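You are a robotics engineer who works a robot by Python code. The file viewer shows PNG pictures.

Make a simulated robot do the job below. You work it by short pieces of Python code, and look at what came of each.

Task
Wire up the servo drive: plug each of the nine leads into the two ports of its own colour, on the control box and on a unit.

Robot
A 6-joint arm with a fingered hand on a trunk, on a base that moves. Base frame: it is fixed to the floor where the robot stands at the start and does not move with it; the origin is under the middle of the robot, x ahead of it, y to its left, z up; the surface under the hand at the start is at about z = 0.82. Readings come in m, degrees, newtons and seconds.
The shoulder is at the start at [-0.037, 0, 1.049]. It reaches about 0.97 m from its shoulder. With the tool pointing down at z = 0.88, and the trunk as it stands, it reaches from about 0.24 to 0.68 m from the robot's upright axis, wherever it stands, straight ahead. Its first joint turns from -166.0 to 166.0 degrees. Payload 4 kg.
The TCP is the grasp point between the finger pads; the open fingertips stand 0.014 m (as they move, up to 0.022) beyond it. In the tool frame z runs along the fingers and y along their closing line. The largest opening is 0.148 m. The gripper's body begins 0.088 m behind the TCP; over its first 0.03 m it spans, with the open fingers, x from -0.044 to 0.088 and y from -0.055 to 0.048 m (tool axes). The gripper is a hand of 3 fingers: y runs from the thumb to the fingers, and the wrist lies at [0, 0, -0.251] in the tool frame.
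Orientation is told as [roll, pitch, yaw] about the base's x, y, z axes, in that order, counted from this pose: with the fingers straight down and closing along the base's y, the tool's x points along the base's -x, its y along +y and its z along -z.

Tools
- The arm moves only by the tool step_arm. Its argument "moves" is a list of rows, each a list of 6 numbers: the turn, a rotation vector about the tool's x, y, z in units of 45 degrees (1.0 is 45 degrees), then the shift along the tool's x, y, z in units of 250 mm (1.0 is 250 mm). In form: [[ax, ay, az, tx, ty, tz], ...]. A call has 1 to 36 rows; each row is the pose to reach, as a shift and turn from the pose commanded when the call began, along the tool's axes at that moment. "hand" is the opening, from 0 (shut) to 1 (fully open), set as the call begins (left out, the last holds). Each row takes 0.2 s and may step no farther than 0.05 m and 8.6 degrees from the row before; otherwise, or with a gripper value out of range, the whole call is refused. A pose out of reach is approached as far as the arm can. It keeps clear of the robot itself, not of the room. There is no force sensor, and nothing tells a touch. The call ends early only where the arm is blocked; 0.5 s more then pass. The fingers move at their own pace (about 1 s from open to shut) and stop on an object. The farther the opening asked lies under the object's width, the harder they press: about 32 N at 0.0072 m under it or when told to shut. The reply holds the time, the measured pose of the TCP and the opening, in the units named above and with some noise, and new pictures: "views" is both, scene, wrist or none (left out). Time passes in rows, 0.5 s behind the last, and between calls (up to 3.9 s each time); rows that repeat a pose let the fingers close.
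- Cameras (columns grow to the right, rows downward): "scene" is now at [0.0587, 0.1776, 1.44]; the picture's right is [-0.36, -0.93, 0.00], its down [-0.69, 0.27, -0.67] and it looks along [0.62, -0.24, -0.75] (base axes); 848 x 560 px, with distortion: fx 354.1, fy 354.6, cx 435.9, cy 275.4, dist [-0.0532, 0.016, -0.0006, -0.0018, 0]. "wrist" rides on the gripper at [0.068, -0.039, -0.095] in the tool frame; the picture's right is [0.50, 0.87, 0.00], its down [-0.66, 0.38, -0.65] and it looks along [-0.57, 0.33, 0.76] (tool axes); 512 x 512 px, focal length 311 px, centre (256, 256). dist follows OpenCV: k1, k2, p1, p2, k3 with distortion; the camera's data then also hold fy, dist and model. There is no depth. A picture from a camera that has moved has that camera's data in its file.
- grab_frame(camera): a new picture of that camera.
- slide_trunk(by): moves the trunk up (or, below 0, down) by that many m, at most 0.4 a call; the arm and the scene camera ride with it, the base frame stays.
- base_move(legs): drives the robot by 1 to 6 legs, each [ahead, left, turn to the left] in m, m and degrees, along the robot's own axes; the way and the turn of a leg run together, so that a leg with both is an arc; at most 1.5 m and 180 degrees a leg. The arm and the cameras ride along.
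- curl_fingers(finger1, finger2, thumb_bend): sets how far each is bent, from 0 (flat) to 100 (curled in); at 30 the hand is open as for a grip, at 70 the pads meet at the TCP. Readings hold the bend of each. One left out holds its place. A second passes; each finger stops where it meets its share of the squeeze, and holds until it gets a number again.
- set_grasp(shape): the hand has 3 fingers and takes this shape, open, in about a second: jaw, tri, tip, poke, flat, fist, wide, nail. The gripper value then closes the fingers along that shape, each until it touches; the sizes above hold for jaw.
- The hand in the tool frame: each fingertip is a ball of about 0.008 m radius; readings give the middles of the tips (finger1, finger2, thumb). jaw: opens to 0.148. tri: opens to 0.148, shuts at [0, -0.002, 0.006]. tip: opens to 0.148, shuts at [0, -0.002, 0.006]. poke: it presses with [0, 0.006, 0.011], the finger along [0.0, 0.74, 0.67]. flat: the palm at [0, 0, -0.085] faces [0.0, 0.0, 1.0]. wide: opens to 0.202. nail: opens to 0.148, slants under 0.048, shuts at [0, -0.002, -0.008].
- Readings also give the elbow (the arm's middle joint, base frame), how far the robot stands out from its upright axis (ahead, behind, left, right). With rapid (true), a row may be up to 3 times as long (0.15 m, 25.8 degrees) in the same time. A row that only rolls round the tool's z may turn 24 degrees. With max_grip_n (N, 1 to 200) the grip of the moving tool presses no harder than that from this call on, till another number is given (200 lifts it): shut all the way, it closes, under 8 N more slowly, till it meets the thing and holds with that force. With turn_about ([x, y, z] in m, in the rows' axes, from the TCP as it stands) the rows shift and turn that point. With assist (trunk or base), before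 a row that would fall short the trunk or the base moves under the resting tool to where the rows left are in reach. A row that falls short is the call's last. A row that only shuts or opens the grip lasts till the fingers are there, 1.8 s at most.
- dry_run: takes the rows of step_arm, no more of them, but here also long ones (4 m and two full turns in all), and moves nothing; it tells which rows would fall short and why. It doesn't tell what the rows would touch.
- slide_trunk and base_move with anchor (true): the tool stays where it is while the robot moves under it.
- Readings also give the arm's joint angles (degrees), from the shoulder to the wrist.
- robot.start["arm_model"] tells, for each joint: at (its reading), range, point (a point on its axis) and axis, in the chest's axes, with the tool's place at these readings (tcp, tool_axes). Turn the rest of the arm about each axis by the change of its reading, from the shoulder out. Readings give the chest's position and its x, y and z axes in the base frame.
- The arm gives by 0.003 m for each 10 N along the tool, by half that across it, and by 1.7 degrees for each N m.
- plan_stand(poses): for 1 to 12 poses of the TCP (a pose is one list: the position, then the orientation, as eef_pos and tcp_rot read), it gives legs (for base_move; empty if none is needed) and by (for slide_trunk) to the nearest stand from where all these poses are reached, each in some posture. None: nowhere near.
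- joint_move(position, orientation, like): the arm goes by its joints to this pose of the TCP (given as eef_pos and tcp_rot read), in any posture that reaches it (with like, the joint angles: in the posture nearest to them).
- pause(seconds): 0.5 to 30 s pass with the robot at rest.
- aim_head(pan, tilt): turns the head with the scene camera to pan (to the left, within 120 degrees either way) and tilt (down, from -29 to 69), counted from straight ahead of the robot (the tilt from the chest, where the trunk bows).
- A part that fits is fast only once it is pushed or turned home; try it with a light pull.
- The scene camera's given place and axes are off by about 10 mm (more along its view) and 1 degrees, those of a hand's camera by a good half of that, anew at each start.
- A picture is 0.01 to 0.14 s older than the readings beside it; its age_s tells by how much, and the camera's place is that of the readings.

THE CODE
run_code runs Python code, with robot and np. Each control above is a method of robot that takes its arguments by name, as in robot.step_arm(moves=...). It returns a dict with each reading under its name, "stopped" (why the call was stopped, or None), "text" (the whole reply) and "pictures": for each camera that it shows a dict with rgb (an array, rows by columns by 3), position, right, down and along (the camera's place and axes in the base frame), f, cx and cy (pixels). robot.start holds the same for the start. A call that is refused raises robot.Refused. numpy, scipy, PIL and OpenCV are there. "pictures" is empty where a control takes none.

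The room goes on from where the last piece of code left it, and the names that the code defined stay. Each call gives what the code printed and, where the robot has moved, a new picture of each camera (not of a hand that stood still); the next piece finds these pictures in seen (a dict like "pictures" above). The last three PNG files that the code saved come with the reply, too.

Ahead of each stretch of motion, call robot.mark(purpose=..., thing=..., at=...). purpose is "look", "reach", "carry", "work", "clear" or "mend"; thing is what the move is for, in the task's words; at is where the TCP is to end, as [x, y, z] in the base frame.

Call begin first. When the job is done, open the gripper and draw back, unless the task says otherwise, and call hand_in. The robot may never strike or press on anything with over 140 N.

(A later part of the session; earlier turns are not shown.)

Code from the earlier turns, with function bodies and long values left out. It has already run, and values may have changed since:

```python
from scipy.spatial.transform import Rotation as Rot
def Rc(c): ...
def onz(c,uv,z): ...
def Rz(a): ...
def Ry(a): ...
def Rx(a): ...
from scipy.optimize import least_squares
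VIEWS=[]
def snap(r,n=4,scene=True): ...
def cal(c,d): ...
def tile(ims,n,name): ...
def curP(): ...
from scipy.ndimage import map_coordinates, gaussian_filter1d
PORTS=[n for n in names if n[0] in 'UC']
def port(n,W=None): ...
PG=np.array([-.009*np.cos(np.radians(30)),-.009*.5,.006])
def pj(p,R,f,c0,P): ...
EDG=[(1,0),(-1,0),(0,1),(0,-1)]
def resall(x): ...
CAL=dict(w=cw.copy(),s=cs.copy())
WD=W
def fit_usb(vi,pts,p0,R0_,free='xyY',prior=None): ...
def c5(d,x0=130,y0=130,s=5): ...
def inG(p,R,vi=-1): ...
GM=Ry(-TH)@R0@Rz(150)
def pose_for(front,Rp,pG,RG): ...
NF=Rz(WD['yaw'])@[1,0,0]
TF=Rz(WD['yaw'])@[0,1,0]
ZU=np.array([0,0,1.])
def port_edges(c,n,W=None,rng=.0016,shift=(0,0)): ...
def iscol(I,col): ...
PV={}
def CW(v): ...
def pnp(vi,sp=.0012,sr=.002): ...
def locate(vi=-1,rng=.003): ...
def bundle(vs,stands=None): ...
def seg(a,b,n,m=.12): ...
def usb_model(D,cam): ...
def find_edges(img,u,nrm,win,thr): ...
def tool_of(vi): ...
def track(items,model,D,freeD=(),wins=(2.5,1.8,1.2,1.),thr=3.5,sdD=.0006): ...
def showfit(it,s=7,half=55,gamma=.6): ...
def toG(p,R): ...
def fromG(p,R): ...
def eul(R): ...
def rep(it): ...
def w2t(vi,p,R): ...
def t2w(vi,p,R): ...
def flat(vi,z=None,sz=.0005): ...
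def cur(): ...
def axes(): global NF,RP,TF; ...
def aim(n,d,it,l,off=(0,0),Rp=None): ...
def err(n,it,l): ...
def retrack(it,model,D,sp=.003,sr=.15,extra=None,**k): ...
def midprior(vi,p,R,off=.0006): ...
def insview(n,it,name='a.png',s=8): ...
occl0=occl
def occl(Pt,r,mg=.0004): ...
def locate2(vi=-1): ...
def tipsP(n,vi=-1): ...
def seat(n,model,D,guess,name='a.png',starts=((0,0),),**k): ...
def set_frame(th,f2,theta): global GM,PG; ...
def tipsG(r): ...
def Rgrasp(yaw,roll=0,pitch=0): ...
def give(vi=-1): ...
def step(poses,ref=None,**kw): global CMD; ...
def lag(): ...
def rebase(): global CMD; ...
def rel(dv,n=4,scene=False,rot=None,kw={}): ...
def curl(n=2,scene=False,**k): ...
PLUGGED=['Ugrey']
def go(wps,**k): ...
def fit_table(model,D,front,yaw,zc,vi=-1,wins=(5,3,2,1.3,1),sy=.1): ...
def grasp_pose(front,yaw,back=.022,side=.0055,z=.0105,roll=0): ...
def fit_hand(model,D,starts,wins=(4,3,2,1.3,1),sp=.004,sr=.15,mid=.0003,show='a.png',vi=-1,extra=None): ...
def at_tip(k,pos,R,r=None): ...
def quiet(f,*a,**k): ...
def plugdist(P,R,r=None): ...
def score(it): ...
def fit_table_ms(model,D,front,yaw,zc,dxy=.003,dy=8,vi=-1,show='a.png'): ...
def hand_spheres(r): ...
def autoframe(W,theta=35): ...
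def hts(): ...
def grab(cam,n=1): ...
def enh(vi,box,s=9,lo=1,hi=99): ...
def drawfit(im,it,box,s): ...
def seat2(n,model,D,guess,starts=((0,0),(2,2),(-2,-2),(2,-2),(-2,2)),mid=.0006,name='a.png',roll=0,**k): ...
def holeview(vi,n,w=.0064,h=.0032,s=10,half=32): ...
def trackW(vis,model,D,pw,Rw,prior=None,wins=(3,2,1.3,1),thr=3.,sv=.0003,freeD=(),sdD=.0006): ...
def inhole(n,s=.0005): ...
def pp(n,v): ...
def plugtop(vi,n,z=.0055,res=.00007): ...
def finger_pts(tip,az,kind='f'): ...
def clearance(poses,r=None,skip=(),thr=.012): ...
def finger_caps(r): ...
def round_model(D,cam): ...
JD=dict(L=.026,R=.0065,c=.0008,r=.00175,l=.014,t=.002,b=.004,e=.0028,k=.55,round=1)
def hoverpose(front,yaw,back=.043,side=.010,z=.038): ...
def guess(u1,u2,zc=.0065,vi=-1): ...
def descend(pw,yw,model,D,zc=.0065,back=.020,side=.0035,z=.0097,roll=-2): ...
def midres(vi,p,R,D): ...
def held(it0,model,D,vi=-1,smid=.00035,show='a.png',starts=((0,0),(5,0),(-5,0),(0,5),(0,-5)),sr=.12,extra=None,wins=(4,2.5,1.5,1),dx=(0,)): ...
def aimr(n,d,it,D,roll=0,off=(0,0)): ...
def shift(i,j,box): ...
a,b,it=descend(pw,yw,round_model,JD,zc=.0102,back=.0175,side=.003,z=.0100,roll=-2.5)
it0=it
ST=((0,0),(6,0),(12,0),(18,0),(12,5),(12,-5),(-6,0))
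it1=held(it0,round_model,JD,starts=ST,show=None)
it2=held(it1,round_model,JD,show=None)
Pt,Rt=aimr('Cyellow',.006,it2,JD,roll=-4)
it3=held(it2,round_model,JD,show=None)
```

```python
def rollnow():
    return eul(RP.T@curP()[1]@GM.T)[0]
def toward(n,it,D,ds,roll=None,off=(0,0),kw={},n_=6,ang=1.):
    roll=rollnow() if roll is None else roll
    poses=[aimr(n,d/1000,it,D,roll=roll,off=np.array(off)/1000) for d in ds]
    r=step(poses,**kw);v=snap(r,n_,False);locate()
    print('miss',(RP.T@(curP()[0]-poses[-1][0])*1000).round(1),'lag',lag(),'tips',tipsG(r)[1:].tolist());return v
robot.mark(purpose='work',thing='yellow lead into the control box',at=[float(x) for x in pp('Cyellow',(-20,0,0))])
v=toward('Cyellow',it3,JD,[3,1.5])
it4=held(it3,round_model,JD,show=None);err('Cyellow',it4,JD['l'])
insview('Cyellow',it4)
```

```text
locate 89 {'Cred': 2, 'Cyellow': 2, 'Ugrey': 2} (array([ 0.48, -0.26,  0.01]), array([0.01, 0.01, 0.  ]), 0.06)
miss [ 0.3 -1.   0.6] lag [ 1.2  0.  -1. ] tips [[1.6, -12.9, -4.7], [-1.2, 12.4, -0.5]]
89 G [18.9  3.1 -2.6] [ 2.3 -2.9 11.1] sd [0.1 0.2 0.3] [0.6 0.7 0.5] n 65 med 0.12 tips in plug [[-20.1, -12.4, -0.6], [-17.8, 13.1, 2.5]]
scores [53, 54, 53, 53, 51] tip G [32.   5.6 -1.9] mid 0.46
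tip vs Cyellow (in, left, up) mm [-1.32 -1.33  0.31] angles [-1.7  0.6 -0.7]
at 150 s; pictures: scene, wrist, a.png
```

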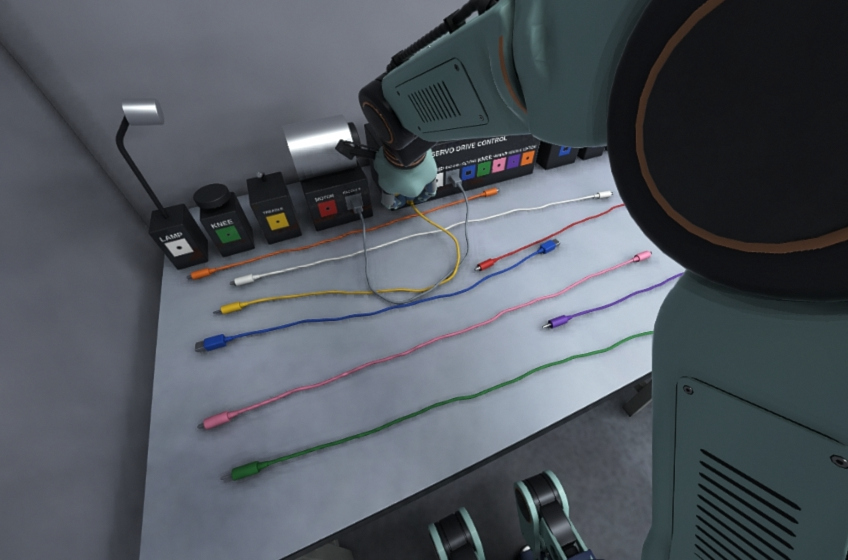

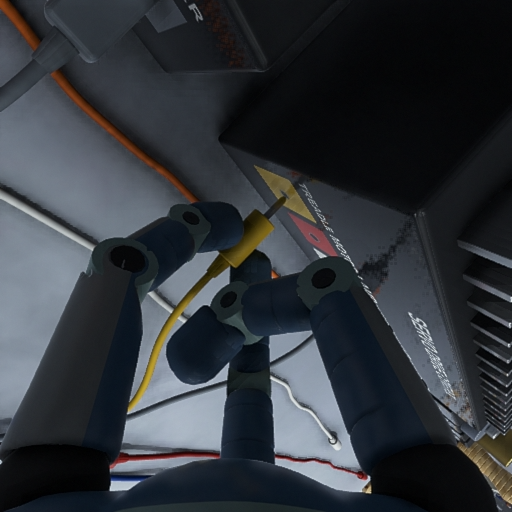

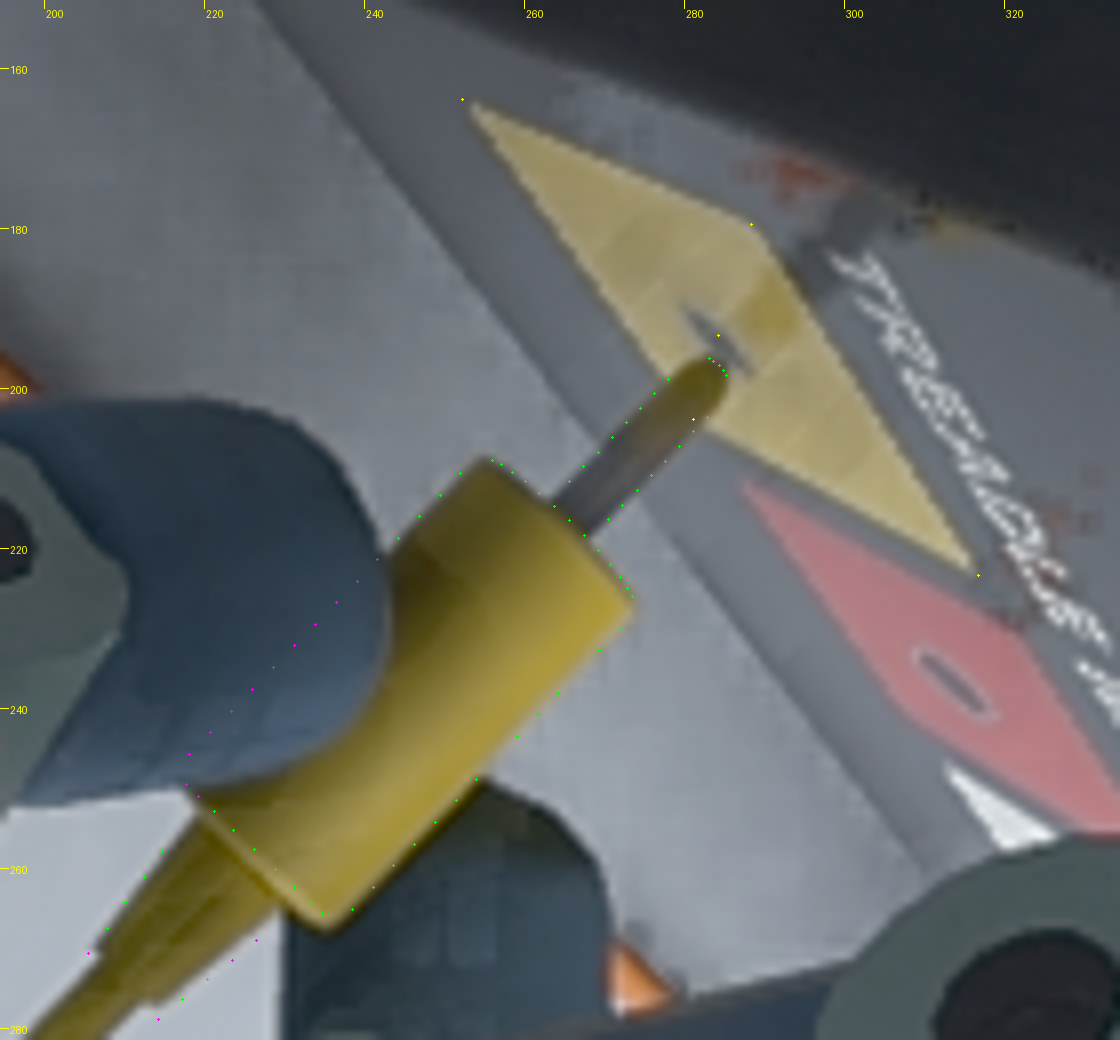

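```python
P,R=curP()
for d in (0,8,12,15): clearance([(P+NF*d/1000,R)],thr=.03)
v=rel([(.3,1.3,-.3),(2,1.3,-.3),(4.5,1.3,-.3),(7.5,1.3,-.3)],n=6)
it5=held(it4,round_model,JD,show=None,dx=(0,-.003));err('Cyellow',it5,JD['l'])
insview('Cyellow',it5)
```

```text
clearance mm: {'unit': (13.1, 'tuck', 0)}
clearance mm: {'unit': (5.1, 'tuck', 0), 'motor': (28.7, 'cam', 0)}
clearance mm: {'unit': (1.1, 'tuck', 0), 'motor': (25.0, 'cam', 0)}
clearance mm: {'unit': (-1.9, 'tuck', 0), 'motor': (22.2, 'cam', 0)}
locate 90 {'Ugrey': 2} (array([ 0.3 ,  0.73, -0.01]), array([ 0.02, -0.01,  0.  ]), 0.06)
moved [6.93 0.38 1.32] asked [ 7.5  1.3 -0.3] lag [ 0.6 -0.9  0.5] tips [[0.6, -12.3, -5.2], [-1.4, 12.8, -1.3]]
90 G [17.4  3.  -4.3] [2.5 1.3 9.7] sd [0.1 0.3 0.4] [0.6 1.2 0.9] n 58 med 0.14 tips in plug [[-19.1, -12.3, -0.8], [-16.9, 12.9, 2.0]]
scores [41, 41, 44, 44, 40, 42, 42, 41, 41, 42] tip G [30.6  5.2 -4.6] mid 0.41
tip vs Cyellow (in, left, up) mm [ 3.94 -1.3  -1.  ] angles [-1.6  4.9 -2.5]
at 151 s; pictures: scene, wrist, a.png
```

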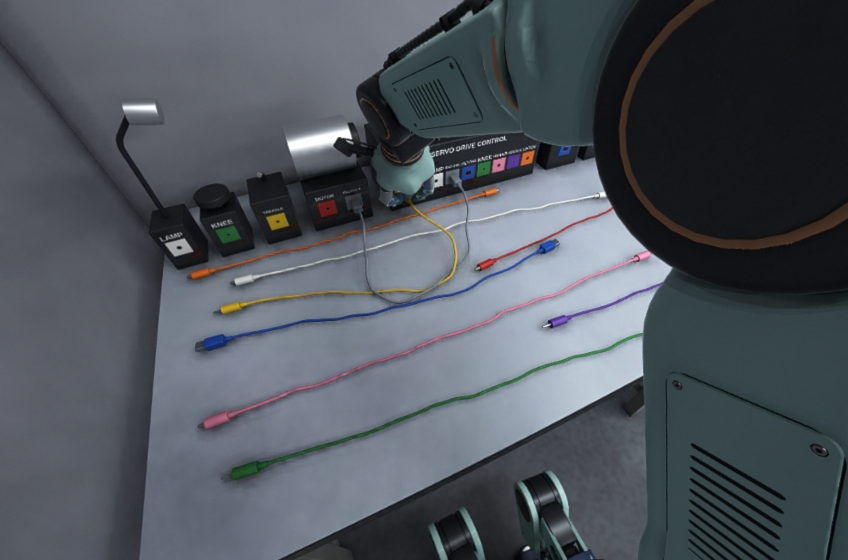

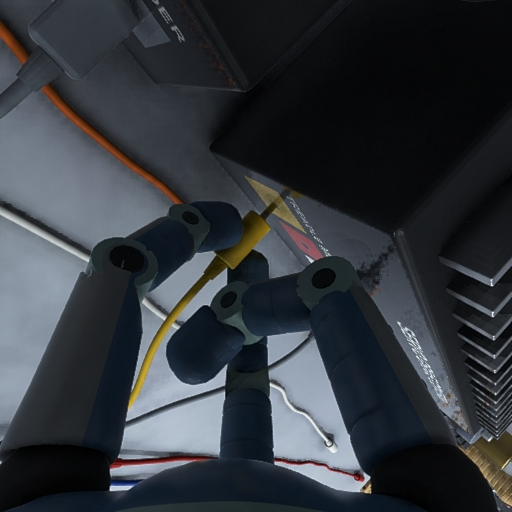

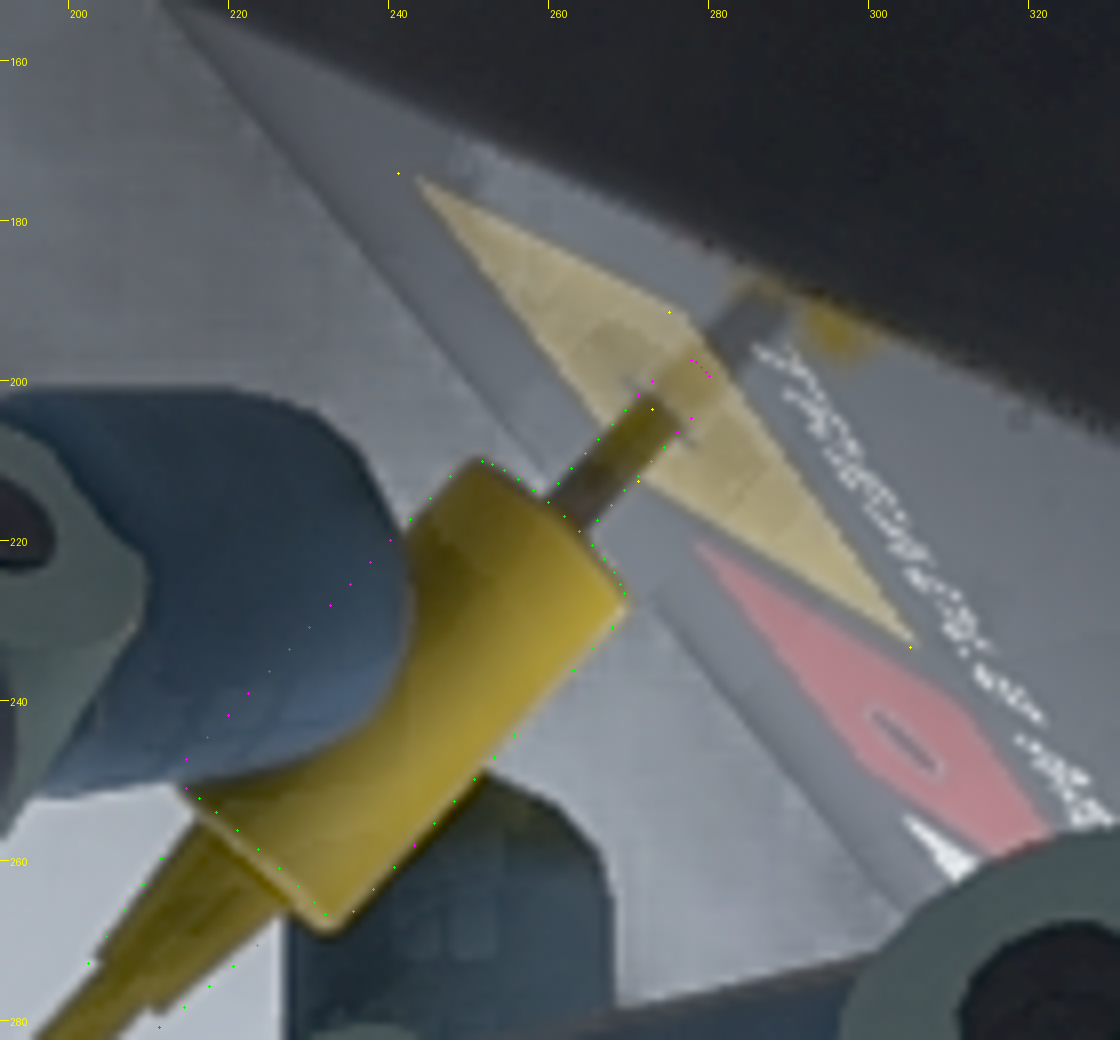

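```python
s=seat2('Cyellow',round_model,JD,[3,5],name=None)
v=rel([(.5,.3,-1.2),(2,.4,-1.8),(4,.4,-1.8)],n=6)
s=seat2('Cyellow',round_model,JD,[4,6,8]);clearance([curP()],thr=.03);print(shift(85,len(VIEWS)-1,(180,209,207,230)))
```

```text
numpy/_core/fromnumeric.py:3860: RuntimeWarning: Mean of empty slice.
  return _methods._mean(a, axis=axis, dtype=dtype,
numpy/_core/_methods.py:144: RuntimeWarning: invalid value encountered in scalar divide
  ret = ret.dtype.type(ret / rcount)
90 G [2956.4  507.2  284.9] [ 4.  -5.5  9.7] sd [3. 3. 3.] [4.6 0.1 0.1] n 0 med nan tips in plug [[-3015.1, -13.1, 2.3], [-3012.5, 12.2, 4.1]]
tip vs Cyellow (in, left, up) mm [2996.35 -104.6   104.7 ] angles [-0. -2. -2.]
tips [[-29.0, -12.1, 1.2], [-25.5, 13.0, 3.3]]
locate 91 {'Ugrey': 2} (array([ 0.78,  1.42, -0.11]), array([ 0.03, -0.01,  0.  ]), 0.06)
moved [ 1.28  0.74 -3.3 ] asked [ 4.   0.4 -1.8] lag [-2.1 -0.6 -1. ] tips [[0.6, -12.3, -5.2], [0.5, 12.3, -1.9]]
91 G [3937.7  664.8  384.9] [ 4.1 -5.5  9.6] sd [3. 3. 3.] [4.6 0.  0. ] n 0 med nan tips in plug [[-4013.9, -12.3, -1.1], [-4009.6, 12.1, 0.1]]
tip vs Cyellow (in, left, up) mm [3995.13 -139.49  139.6 ] angles [-0. -2. -2.]
tips [[-27.7, -11.4, -2.1], [-22.6, 12.8, -0.8]]
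clearance mm: {'unit': (4.8, 'tuck', 0), 'motor': (27.6, 'cam', 0)}
(array([-2.75 , -1.375]), 0.91)
at 152 s; pictures: scene, wrist, a.png
```

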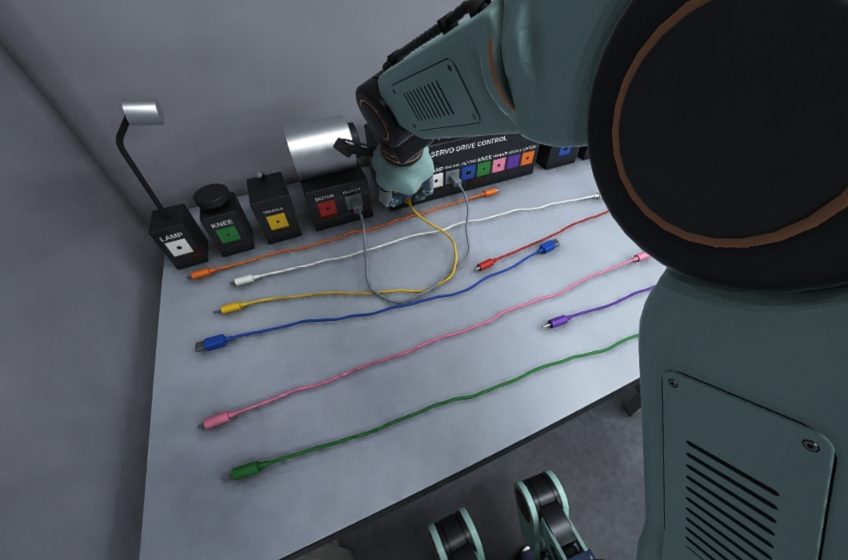

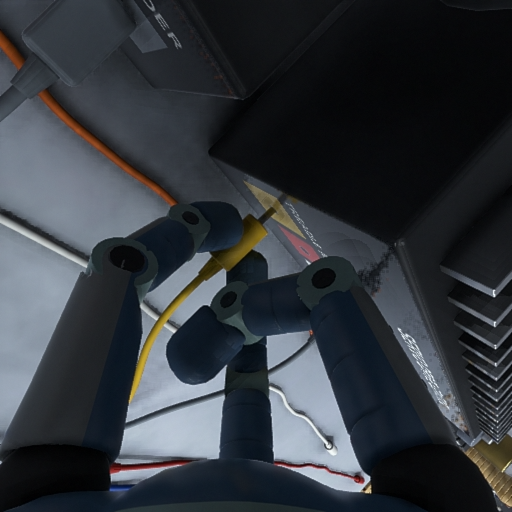

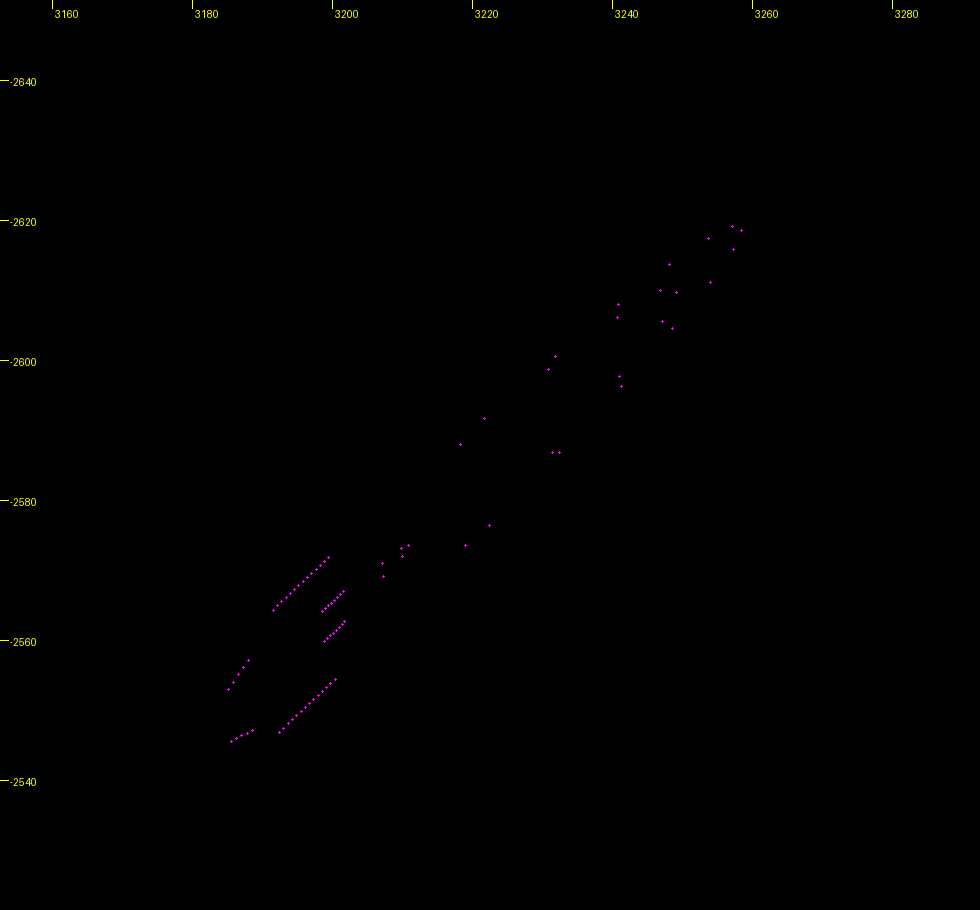

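```python
s=seat2('Cyellow',round_model,JD,[.003,.005,.007],name=None)
tile([insview('Cyellow',it5,None,s=6),insview('Cyellow',s,None,s=6)],2,'a.png')
```

```text
91 G [15.6  3.  -2.7] [ 3.8 -8.9 11.9] sd [0.1 0.2 0.3] [4.6 1.2 0.9] n 53 med 0.31 tips in plug [[-18.0, -11.9, 1.1], [-12.6, 12.4, 2.0]]
tip vs Cyellow (in, left, up) mm [ 3.57  0.68 -0.32] angles [-0.2 -5.2  0.5]
tips [[-27.7, -11.4, -2.1], [-22.6, 12.8, -0.8]]
at 152 s; pictures: a.png
```

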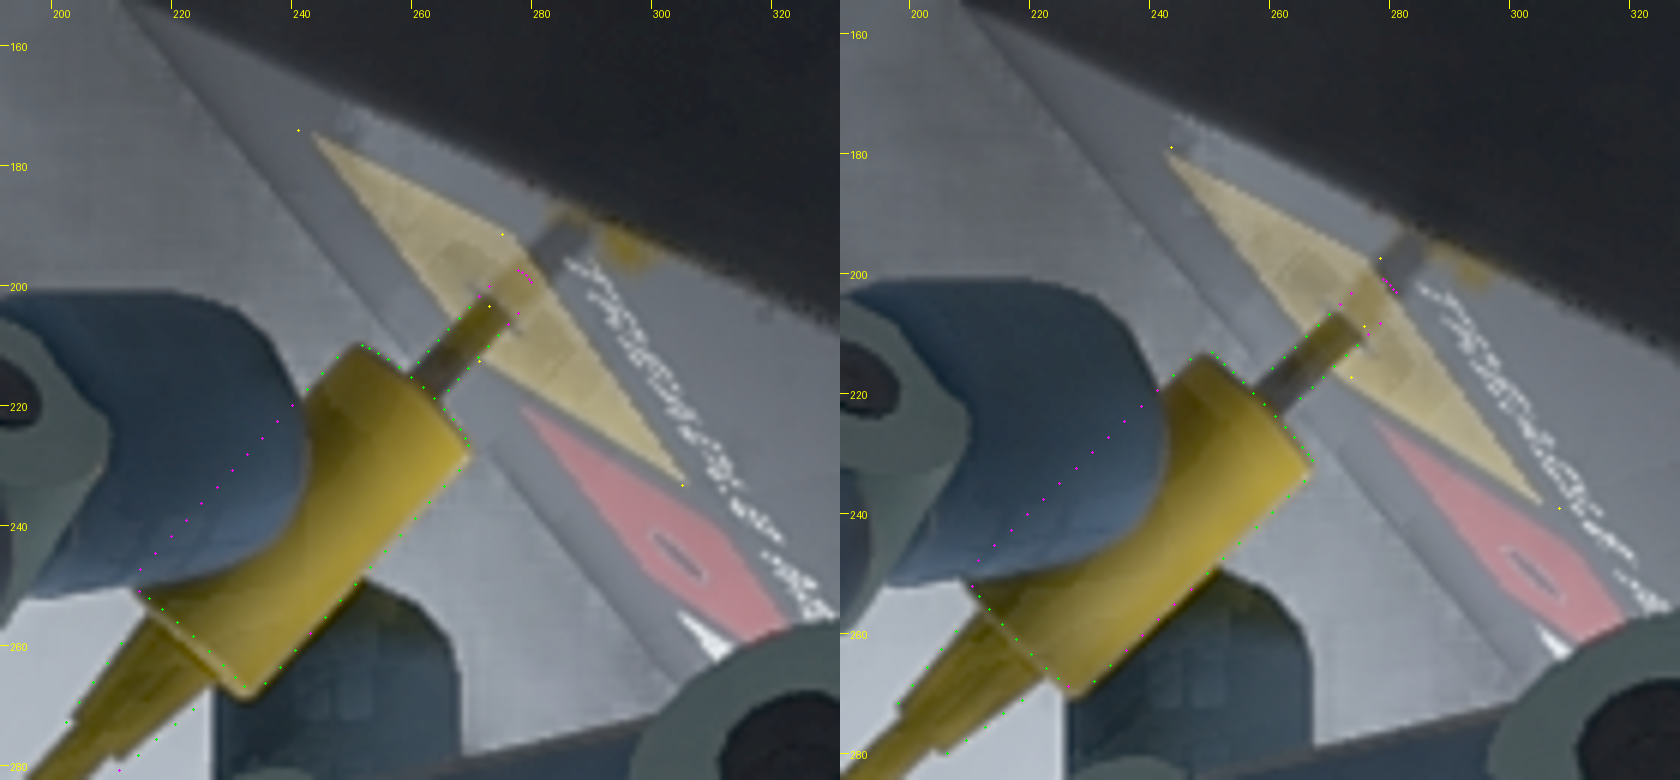

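```python
ACTIVE=['Cyellow']
def plate_pts(vi,x):
    c=cal(VIEWS[vi]['w'],CAL['w']+x);o=np.array(c['position']);R=Rc(c);h=WD['h'];P=[];T=[];N=[];nm=[]
    if (port('Cgrey')-o)@NF<.002: return None
    for n in PORTS:
        C=port(n)
        if np.linalg.norm(C-o)>.24 or ((C-o)@R)[2]<.03: continue
        for a,b in EDG:
            e=a*TF+b*ZU;t=b*TF+a*ZU
            for s in np.linspace(-.0115,.0115,11): P.append(C+e*h+t*s);T.append(t);N.append(e);nm.append(n)
    if not P: return None
    P,T,N,nm=map(np.array,(P,T,N,nm));tp,tR=tool_of(vi);ok=~occl0((P-tp)@tR,VIEWS[vi]['r'],.002)
    d=P-o;L=np.linalg.norm(d,axis=1);d/=L[:,None]
    for n in PLUGGED+ACTIVE:
        for s,rad in [(s,.0105) for s in np.linspace(.004,.04 if n in ACTIVE else .026,8)]:
            q=port(n)-NF*s-o;ok&=np.linalg.norm(q-d*np.minimum(d@q,L)[:,None],axis=1)>rad
    u=pj(o,R,c['f'],256.,P);t=pj(o,R,c['f'],256.,P+T*1e-4)-u;t/=np.linalg.norm(t,axis=1)[:,None];n_=np.c_[t[:,1],-t[:,0]]
    k=((pj(o,R,c['f'],256.,P+N*1e-3)-u)*n_).sum(1);n_*=np.sign(k)[:,None];ok&=((u>6)&(u<505)).all(1)&(abs(k)>.2)
    return P[ok],u[ok],n_[ok],nm[ok],abs(k[ok])
def locate(vi=-1,rng=None,sp=.001,sr=.002,verbose=True):
    vi%=len(VIEWS);img=255*(VIEWS[vi]['w']['rgb']/255.)**.7;x=np.zeros(6);cnt={};rms=None
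    for win in (4,2.5,1.5):
        q=plate_pts(vi,x)
        if q is None or len(q[0])<8: x=np.zeros(6);break
        P,u,n_,nm,k=q;off,mag=find_edges(img,u,n_,win,6.);ok=~np.isnan(off);e=u+n_*np.nan_to_num(off)[:,None]
        sm=lambda X:np.stack([map_coordinates(img[...,j],[X[:,1],X[:,0]],order=1,mode='nearest') for j in range(3)],-1)
        I,O=sm(e-n_*1.6),sm(e+n_*1.6);ok&=(I.max(1)-O.max(1)>10)&(np.ptp(O,axis=1)<12+.2*O.max(1))&(k*5>1.6)
        if ok.sum()<8: x=np.zeros(6);break
        def f(x):
            c=cal(VIEWS[vi]['w'],CAL['w']+x);r=((pj(c['position'],Rc(c),c['f'],256.,P[ok])-e[ok])*n_[ok]).sum(1)/.35
            return np.r_[np.sign(r)*np.sqrt(np.log1p(r*r))*.5,x[:3]/sp,x[3:]/sr]
        s=least_squares(f,x,x_scale=.001);x=s.x;cnt={a:int((nm[ok]==a).sum()) for a in set(nm[ok].tolist())};rms=round(float(np.median(abs(s.fun[:-6]))*.7),2)
    PV[vi]=x
    if verbose: print('locate',vi,cnt,(RP.T@Rc(VIEWS[vi]['w'])@x[:3]*1000).round(2),np.degrees(x[3:]).round(2),rms)
for i in (82,88,89,90,91): locate(i)
s=seat2('Cyellow',round_model,JD,[.003,.005,.007],name='a.png')
```

```text
locate 82 {'Cyellow': 31, 'Cred': 17, 'Ugrey': 12} [0.78 0.09 0.06] [ 0.04  0.07 -0.03] 0.05
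locate 88 {'Cyellow': 30, 'Cred': 21, 'Ugrey': 11} [ 0.46 -0.5   0.08] [0.03 0.05 0.02] 0.06
locate 89 {'Cyellow': 32, 'Cred': 25, 'Ugrey': 12} [ 0.34 -0.26 -0.16] [ 0.04  0.04 -0.01] 0.04
locate 90 {'Cyellow': 32, 'Cred': 22, 'Ugrey': 14} [-0.27  0.91 -0.39] [ 0.08  0.06 -0.07] 0.05
locate 91 {'Cyellow': 21, 'Cred': 4, 'Ugrey': 3} [-1.43  0.09 -0.43] [-0.04 -0.07  0.03] 0.2
91 G [17.2  3.9 -1.7] [ 3.8 -8.4 11.6] sd [0.2 0.3 0.3] [4.6 1.1 0.9] n 47 med 0.2 tips in plug [[-19.9, -12.5, 0.3], [-14.6, 11.7, 1.2]]
tip vs Cyellow (in, left, up) mm [ 2.95 -0.16  0.08] angles [-0.1 -4.7  0.1]
tips [[-30.2, -12.7, -2.4], [-25.1, 11.5, -1.1]]
at 152 s; pictures: a.png
```

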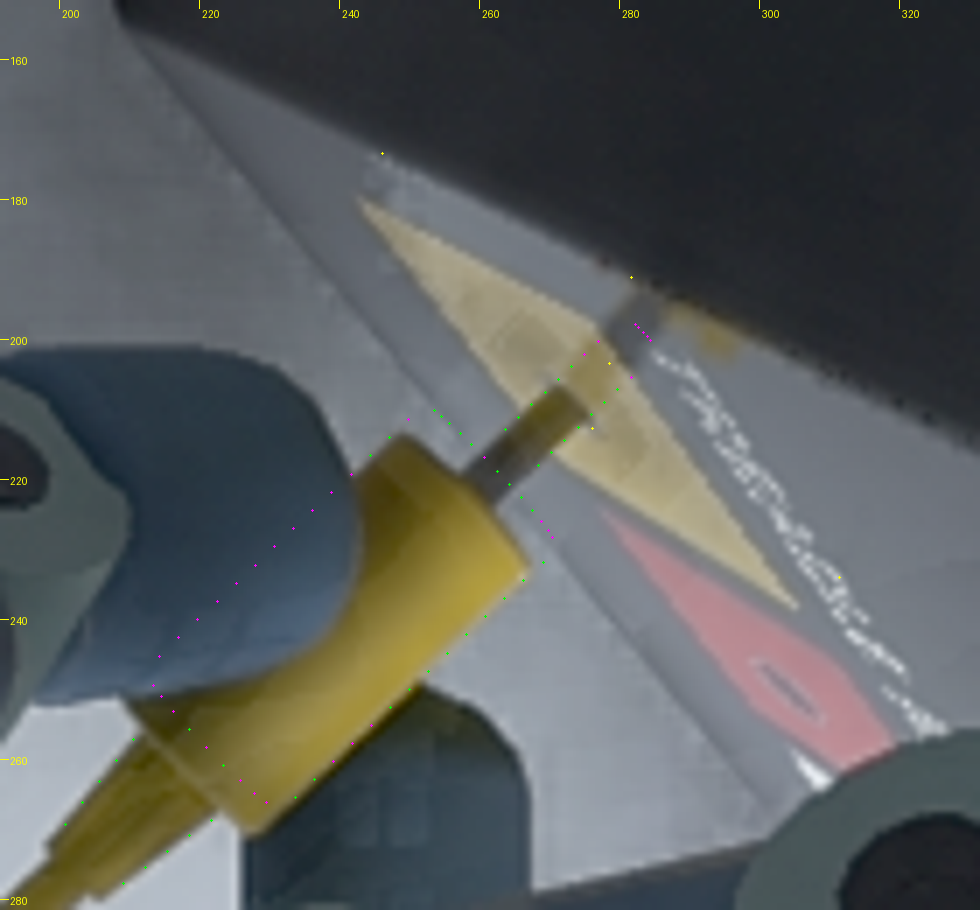

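```python
from scipy.ndimage import gaussian_filter
def locate(vi=-1,rng=None,sp=.0012,sr=.002,verbose=True):
    vi%=len(VIEWS);img=255*(VIEWS[vi]['w']['rgb']/255.)**.7;x=np.zeros(6);cnt={};rms=None
    sm=lambda X:np.stack([map_coordinates(img[...,j],[X[...,1],X[...,0]],order=1,mode='nearest') for j in range(3)],-1)
    q=plate_pts(vi,x)
    if q is not None and len(q[0])>=8:
        P,u,n_,nm,k=q;c=cal(VIEWS[vi]['w'],CAL['w']);R=Rc(c);best=(-1e9,None);g=np.arange(-.003,.0031,.0004)
        for dz in(-.0015,0,.0015):
          for dx in g:
            for dy in g:
                d=np.array([dx,dy,dz]);e=pj(c['position']+R@d,R,c['f'],256.,P);I,O=sm(e-n_*1.1),sm(e+n_*1.1)
                sc=np.clip((I.max(1)-O.max(1))+.5*(np.ptp(I,axis=1)-np.ptp(O,axis=1)),-10,45).sum()/45-.5*(d@d)/.0015**2
                if sc>best[0]: best=(sc,d)
        x[:3]=best[1]
    for win in (2,1.5):
        q=plate_pts(vi,x)
        if q is None or len(q[0])<8: x=np.zeros(6);break
        P,u,n_,nm,k=q;off,mag=find_edges(img,u,n_,win,6.);ok=~np.isnan(off);e=u+n_*np.nan_to_num(off)[:,None]
        I,O=sm(e-n_*1.6),sm(e+n_*1.6);ok&=(I.max(1)-O.max(1)>10)&(np.ptp(O,axis=1)<12+.2*O.max(1))&(k*5>1.6)
        if ok.sum()<14: x=np.zeros(6);break
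        def f(x):
            c=cal(VIEWS[vi]['w'],CAL['w']+x);r=((pj(c['position'],Rc(c),c['f'],256.,P[ok])-e[ok])*n_[ok]).sum(1)/.35
            return np.r_[np.sign(r)*np.sqrt(np.log1p(r*r))*.5,x[:3]/sp,x[3:]/sr]
        s=least_squares(f,x,x_scale=.001);x=s.x;cnt={a:int((nm[ok]==a).sum()) for a in set(nm[ok].tolist())};rms=round(float(np.median(abs(s.fun[:-6]))*.7),2)
    PV[vi]=x
    if verbose: print('locate',vi,cnt,(RP.T@Rc(VIEWS[vi]['w'])@x[:3]*1000).round(2),np.degrees(x[3:]).round(2),rms)
for i in (82,84,88,89,90,91): locate(i)
s=seat2('Cyellow',round_model,JD,[.003,.004,.005],name='a.png');print(lag())
for i in (88,89,90,91): print(i,tipsP('Cyellow',i).tolist(),((tool_of(i)[0]+tool_of(i)[1]@PG-port('Cyellow'))@RP*1000).round(1))
```

```text
locate 82 {'Cyellow': 31, 'Cred': 17, 'Ugrey': 12} [0.8  0.1  0.06] [ 0.04  0.06 -0.03] 0.05
locate 84 {'Corange': 18} [0.12 0.04 0.01] [ 0.01 -0.   -0.  ] 0.01
locate 88 {'Cyellow': 30, 'Cred': 21, 'Ugrey': 11} [ 0.47 -0.51  0.09] [0.03 0.04 0.02] 0.06
locate 89 {'Cyellow': 32, 'Cred': 25, 'Ugrey': 12} [ 0.35 -0.26 -0.16] [ 0.03  0.04 -0.01] 0.04
locate 90 {'Cyellow': 32, 'Cred': 21, 'Ugrey': 14} [-0.28  0.93 -0.41] [ 0.07  0.06 -0.07] 0.05
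locate 91 {'Cyellow': 32, 'Cred': 18, 'Ugrey': 15} [1.29 1.14 0.79] [ 0.06  0.05 -0.02] 0.05
91 G [15.8  2.8 -3.1] [ 4.  -8.8 11.8] sd [0.1 0.2 0.3] [4.6 1.2 0.9] n 51 med 0.25 tips in plug [[-18.0, -11.6, 1.5], [-12.6, 12.6, 2.3]]
tip vs Cyellow (in, left, up) mm [4.28 0.15 0.22] angles [ 0.1 -5.1  0.5]
tips [[-27.1, -11.7, -1.1], [-22.0, 12.6, 0.2]]
[-1.5 -0.9 -0.1]
88 [[-37.6, -12.0, -2.6], [-36.5, 13.6, -0.2]] [-37.2   1.3   1.2]
89 [[-35.0, -13.3, 0.3], [-32.4, 12.2, 2.5]] [-33.7  -0.1   4. ]
90 [[-29.4, -12.0, 0.8], [-25.9, 13.2, 2.9]] [-27.1   0.5   5.1]
91 [[-27.1, -11.7, -1.1], [-22.0, 12.6, 0.2]] [-24.8   0.8   3.1]
at 152 s; pictures: a.png
```

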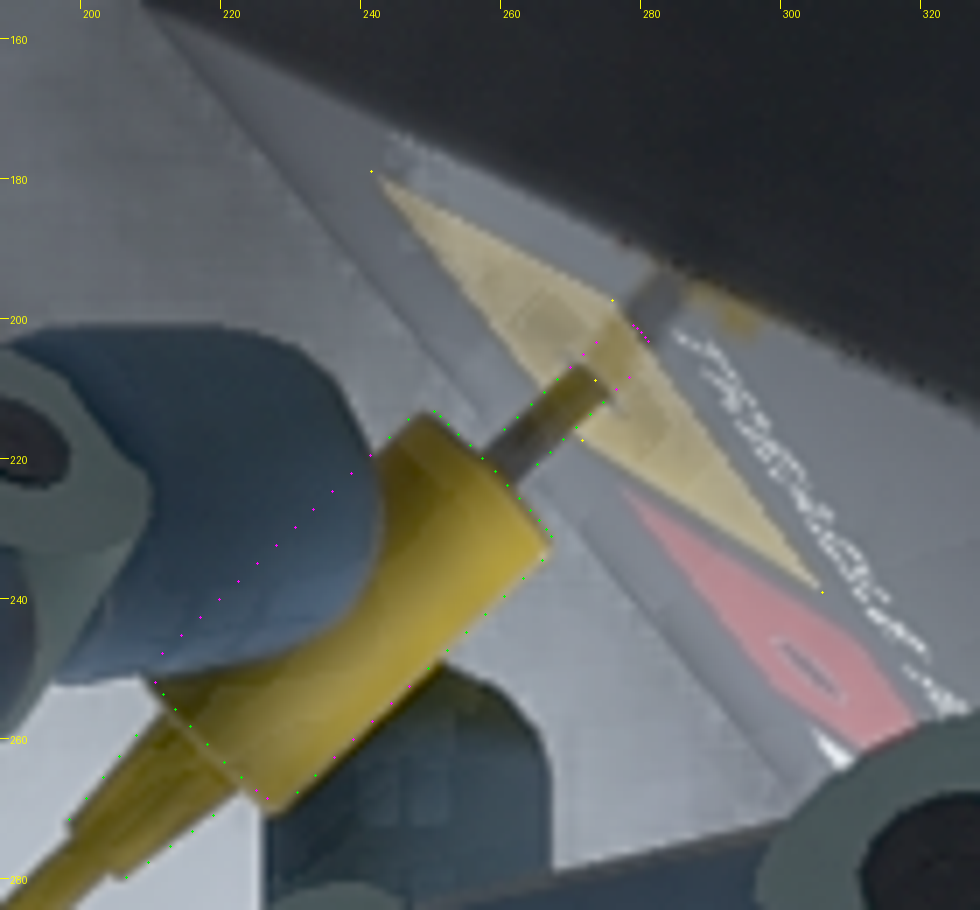

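```python
v=curl(finger2=61.5,n=6)
s=seat2('Cyellow',round_model,JD,[.003,.0045],mid=1,starts=((0,0),(0,-5),(0,-10),(4,-7),(-4,-7)),name='a.png')
```

```text
locate 92 {'Cyellow': 31, 'Cred': 17, 'Ugrey': 15} [0.31 0.34 0.09] [ 0.06  0.07 -0.05] 0.06
bend [100.0, 60.0, 34.0] tips [[-2.0, -20.7, -4.0], [0.5, 12.3, -1.9]] lag [-0.5 -0.9 -0.1]
92 G [14.9  1.9 -3.9] [  3.6 -12.8  15.9] sd [0.1 0.3 0.3] [4.6 0.9 0.7] n 54 med 0.14 tips in plug [[-21.9, -16.8, 5.9], [-10.3, 14.2, 3.5]]
tip vs Cyellow (in, left, up) mm [4.01 0.37 0.52] angles [-0.1 -9.   4.8]
tips [[-30.2, -19.3, 0.8], [-21.0, 12.5, 0.2]]
at 153 s; pictures: scene, wrist, a.png
```

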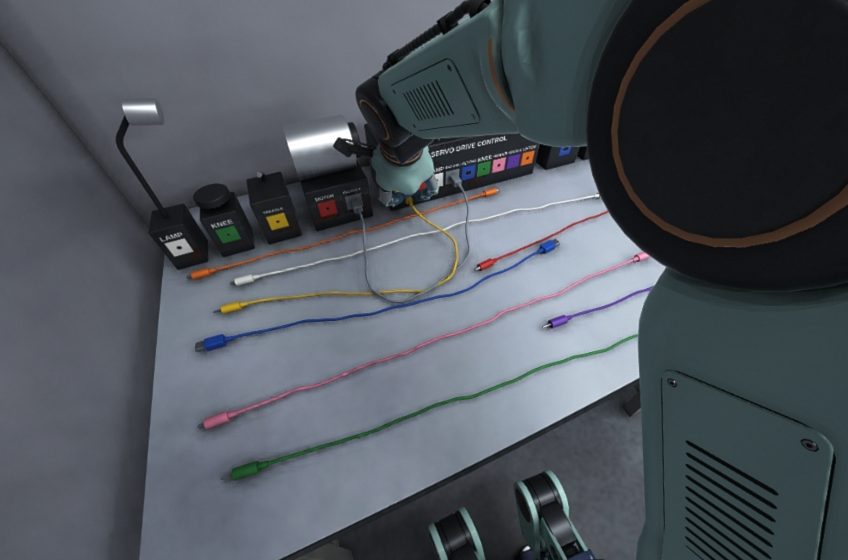

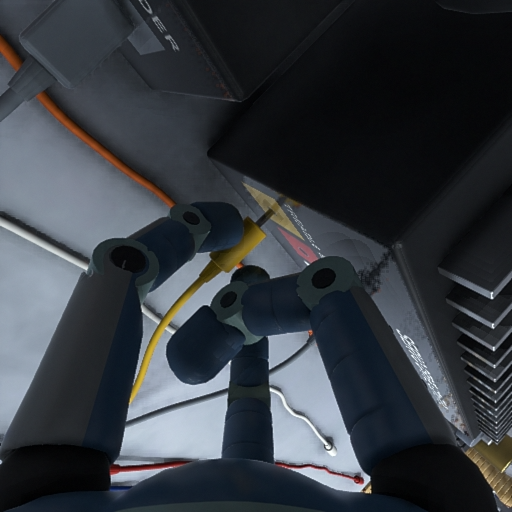

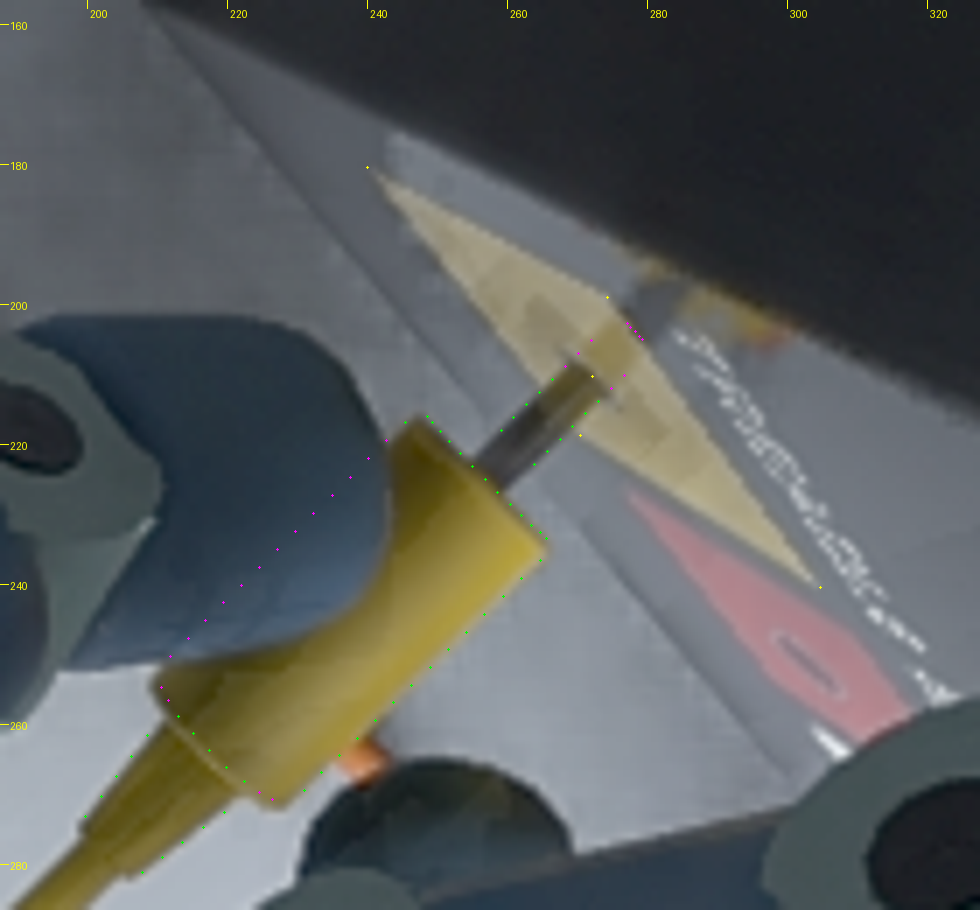

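```python
for i in range(57,75):
    locate(i,verbose=False);tp,tR=tool_of(i)
    print(i,tipsP('Cgrey',i).tolist(),'P',((tp+tR@PG-port('Cgrey'))@RP*1000).round(1),eul(RP.T@tR@GM.T))
print(eul(RP.T@curP()[1]@GM.T))
pw_,Rw_=t2w(s['vi'],s['p'],s['R']);print((pw_-Rw_[:,0]*JD['L']-port('Cyellow'))@RP*1000)
c=CW(VIEWS[-1])
for u,z in [((203,278),-.006),((203,278),-.008),((203,278),-.010),((180,303),-.012),((180,303),-.016)]: print(u,((onz(c,[u],WD['z']+z)[0]-port('Cyellow'))@RP*1000).round(1))
```

```text
57 [[-47.1, -21.9, -4.2], [-45.7, 9.8, -2.3]] P [-45.1  -2.4  -1.7] [-0.1  0.3  1.9]
58 [[-43.9, -6.5, 3.7], [-44.2, 8.8, -1.2]] P [-43.5  -3.3  -0.5] [-0.1  0.2  1.9]
59 [[-41.1, -7.1, 3.6], [-41.0, 8.9, -0.2]] P [-39.5  -4.6   0. ] [-0.2  0.5  1.9]
60 [[-40.8, -8.8, 1.0], [-37.4, 7.9, -1.3]] P [-35.8  -6.5   0. ] [0.1 0.5 2.2]
61 [[-40.1, -9.1, 2.3], [-36.7, 7.6, 0.0]] P [-35.1  -6.8   1.3] [0.1 0.5 2.2]
62 [[-40.0, -9.9, 2.0], [-36.6, 6.8, -0.4]] P [-35.   -7.5   1. ] [-0.   0.6  2.4]
63 [[-38.5, -10.2, 1.5], [-36.3, 5.6, -1.3]] P [-32.5  -8.9   1.3] [0.1 0.6 9.3]
64 [[-38.5, -8.8, 2.4], [-38.8, 5.3, 0.7]] P [-36.5  -6.9   0.6] [0.  0.2 9.1]
65 [[-37.9, -10.2, 0.9], [-37.4, 6.8, -1.5]] P [-34.   -7.5  -0. ] [-0.1  0.3  9.2]
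66 [[-38.7, -9.9, 1.3], [-36.5, 6.5, -0.8]] P [-33.1  -7.8   0.7] [-0.   0.5  9.3]
67 [[-38.6, -11.2, 1.4], [-36.7, 4.1, -1.4]] P [-32.7 -10.7   0.5] [0.3 0.5 9.4]
68 [[-36.6, -9.8, 3.9], [-34.2, 6.2, 1.5]] P [-30.5  -8.2   3.9] [0.  0.5 9.3]
69 [[-34.0, -9.3, 5.6], [-31.7, 6.8, 3.3]] P [-27.9  -7.6   5.6] [0.1 0.5 9.3]
70 [[-33.7, -8.0, 4.6], [-31.1, 8.2, 1.7]] P [-26.9  -7.6   4.8] [0.2 0.7 9.3]
71 [[-34.5, -10.6, 3.9], [-37.9, 5.3, 0.5]] P [-35.1  -7.    1. ] [ 0.1 -0.   9.1]
72 [[-36.9, -8.7, 4.2], [-41.2, 5.9, -0.7]] P [-38.1  -4.8  -0.4] [ 0.1 -0.1  9.2]
73 [[-34.6, -7.6, 4.5], [-32.1, 7.3, 2.4]] P [-28.8  -6.3   4.2] [0.  0.6 9.2]
74 [[-37.3, -25.3, -0.5], [-37.8, 6.3, 1.1]] P [-34.8  -5.4   2.1] [0.  0.  9.1]
[ -4.5   2.6 -11.9]
[-34.9575  -2.9092  -5.6997]
(203, 278) [-45.7  -2.7  -6. ]
(203, 278) [-46.   -4.3  -8. ]
(203, 278) [-46.3  -5.8 -10. ]
(180, 303) [-63.7  -7.7 -12. ]
(180, 303) [-64.8 -10.8 -16. ]
at 153 s; pictures: none, as the robot has not moved
```

```python
def Rp(yaw,roll=0,pitch=0): return RP@Rgrasp(yaw,roll,pitch)
n='Cyellow';rebase()
v=go([at_tip(2,pp(n,(-34,13.5,-5)),Rp(-2,-2,1)),at_tip(2,pp(n,(-43,10.5,-9.5)),Rp(5)),at_tip(2,pp(n,(-44.5,5.2,-10.3)),Rp(8))],vmax=.012,scene=False,usecmd=False,n=6)
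s=seat2('Cyellow',round_model,JD,[.004],mid=1,starts=((5,-9),(0,-10),(8,-10),(4,-13)),name='a.png')
```

```text
clearance mm: {'unit': (5.5, 'tuck', 0)}
6 rows; q min [ -7.   7.  93. -21.  23.  25.] max [  2.  11. 100.  21.  33.  81.] end [  2.   8. 100.  21.  26.  25.] err 0.0
locate 93 {'Cyellow': 29, 'Cred': 15} [-0.22  0.33 -0.24] [ 0.01 -0.    0.  ] 0.04
miss mm [ 0.6  0.5 -0.5] deg [ 0.  -0.4  0. ] lag [ 0.6  0.5 -0.5] tips [[-3.7, -19.6, -3.6], [0.5, 12.3, -1.9]]
93 G [34.8  0.3  7.1] [ -0.3 -12.3   1.6] sd [0.2 0.3 0.4] [4.6 1.6 1.1] n 67 med 0.27 tips in plug [[-40.5, -18.8, -2.2], [-35.1, 12.9, -1.5]]
tip vs Cyellow (in, left, up) mm [4.63 0.79 1.39] angles [ -0.3 -12.7   9.6]
tips [[-43.6, -26.5, -12.5], [-43.9, 5.7, -10.8]]
at 155 s; pictures: scene, wrist, a.png
```

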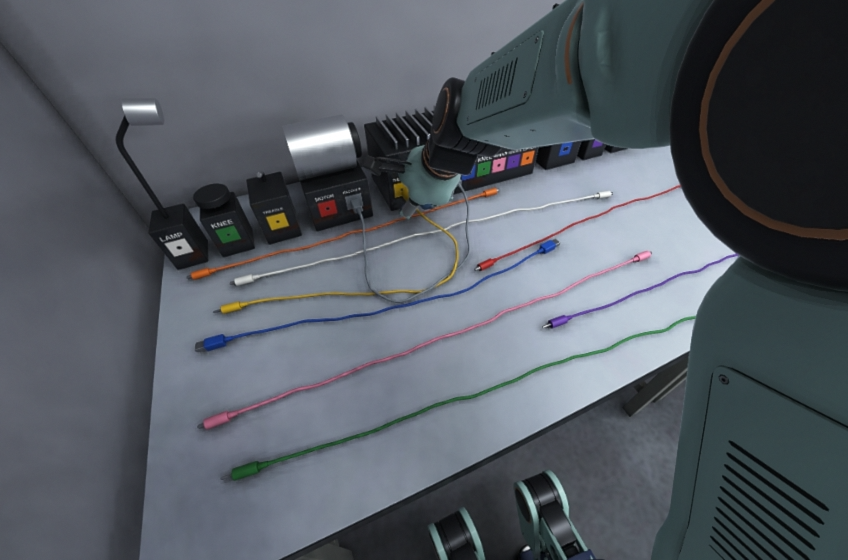

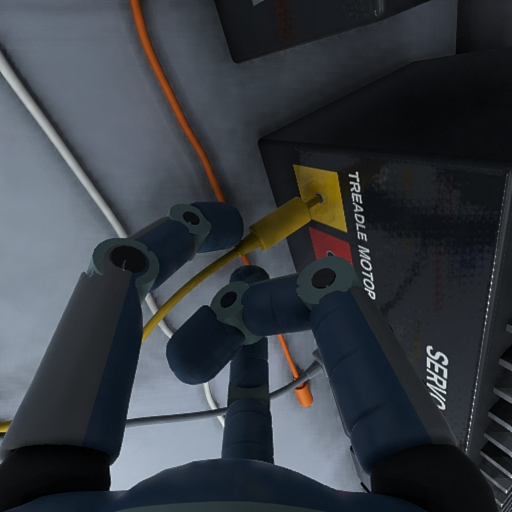

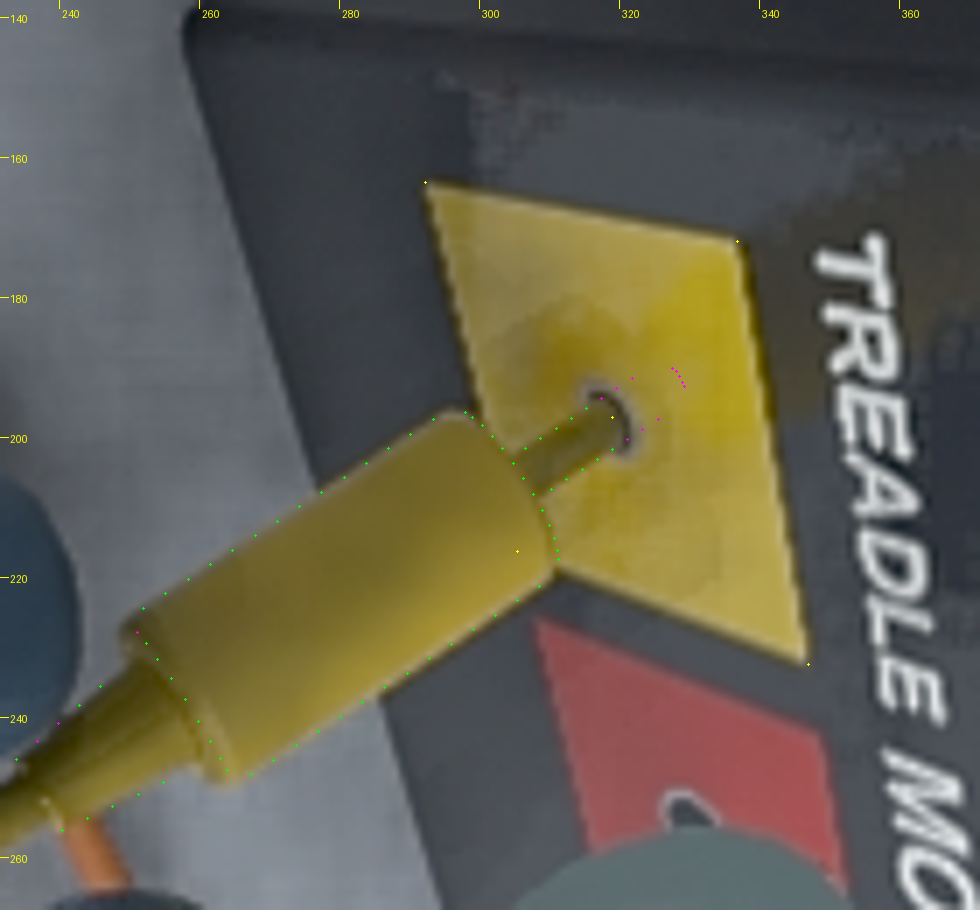

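```python
def seatfit(n,model,D,depths,angs,vi=-1,name='a.png',sh=.0004,roll=0,verbose=True):
    vi%=len(VIEWS);B=[]
    def ex(p,R):
        pw,Rw=t2w(vi,p,R);t=((port(n)-pw)@NF)/(Rw[:,0]@NF);return ((pw+Rw[:,0]*t-port(n))@RP)[1:]/sh
    for g_ in depths:
      for yw,pt in angs:
        Q=RP@Rz(yw)@Ry(pt)@Rx(roll);p,R=w2t(vi,port(n)-Q[:,0]*(D['l']-g_/1000),Q)
        it=dict(vi=vi,p=p,R=R,prior=lambda p,R,p0=p,R0_=R:np.r_[(p-p0)/.004,Rot.from_matrix(R0_.T@R).as_rotvec()/[.02 if D.get('round') else .1,.2,.2],ex(p,R)])
        track([it],model,D,wins=(3,2,1.3,1));it['sc']=score(it)-.5*np.sum(ex(it['p'],it['R'])**2);B.append(it)
    B.sort(key=lambda i:-i['sc']);it=B[0]
    for b in B[:3 if verbose else 1]:
        pw,Rw=t2w(vi,b['p'],b['R']);b['pw'],b['Rw']=pw,Rw;b['depth']=1000*((pw+Rw[:,0]*D['l']-port(n))@NF);b['rear']=(pw-Rw[:,0]*D['L']-port(n))@RP*1000
        print('score %.0f med %.2f depth %.1f'%(b['sc'],np.median(abs(b['e'])),b['depth']),'ang',eul(RP.T@Rw),'rear',b['rear'].round(1),'hole',(ex(b['p'],b['R'])*sh*1000).round(1))
    print('tips',tipsP(n,vi).tolist())
    if name: insview(n,it,name,s=7)
    return it
s=seatfit(n,round_model,JD,[3,4.5],[(0,-5),(5,-9),(8,-13),(3,-12),(10,-8),(12,-16)])
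```

```text
score 50 med 0.28 depth 4.8 ang [ -1.  -13.5  10.2] rear [-33.1  -6.   -7.9] hole [-0.   0.3]
score 50 med 0.26 depth 4.8 ang [  0.4 -14.2  10.6] rear [-32.9  -6.2  -8.3] hole [-0.1  0.2]
score 50 med 0.25 depth 4.8 ang [ -0.6 -13.9  10.4] rear [-33.   -6.1  -8.1] hole [-0.1  0.2]
tips [[-43.6, -26.5, -12.5], [-43.9, 5.7, -10.8]]
at 155 s; pictures: a.png
```

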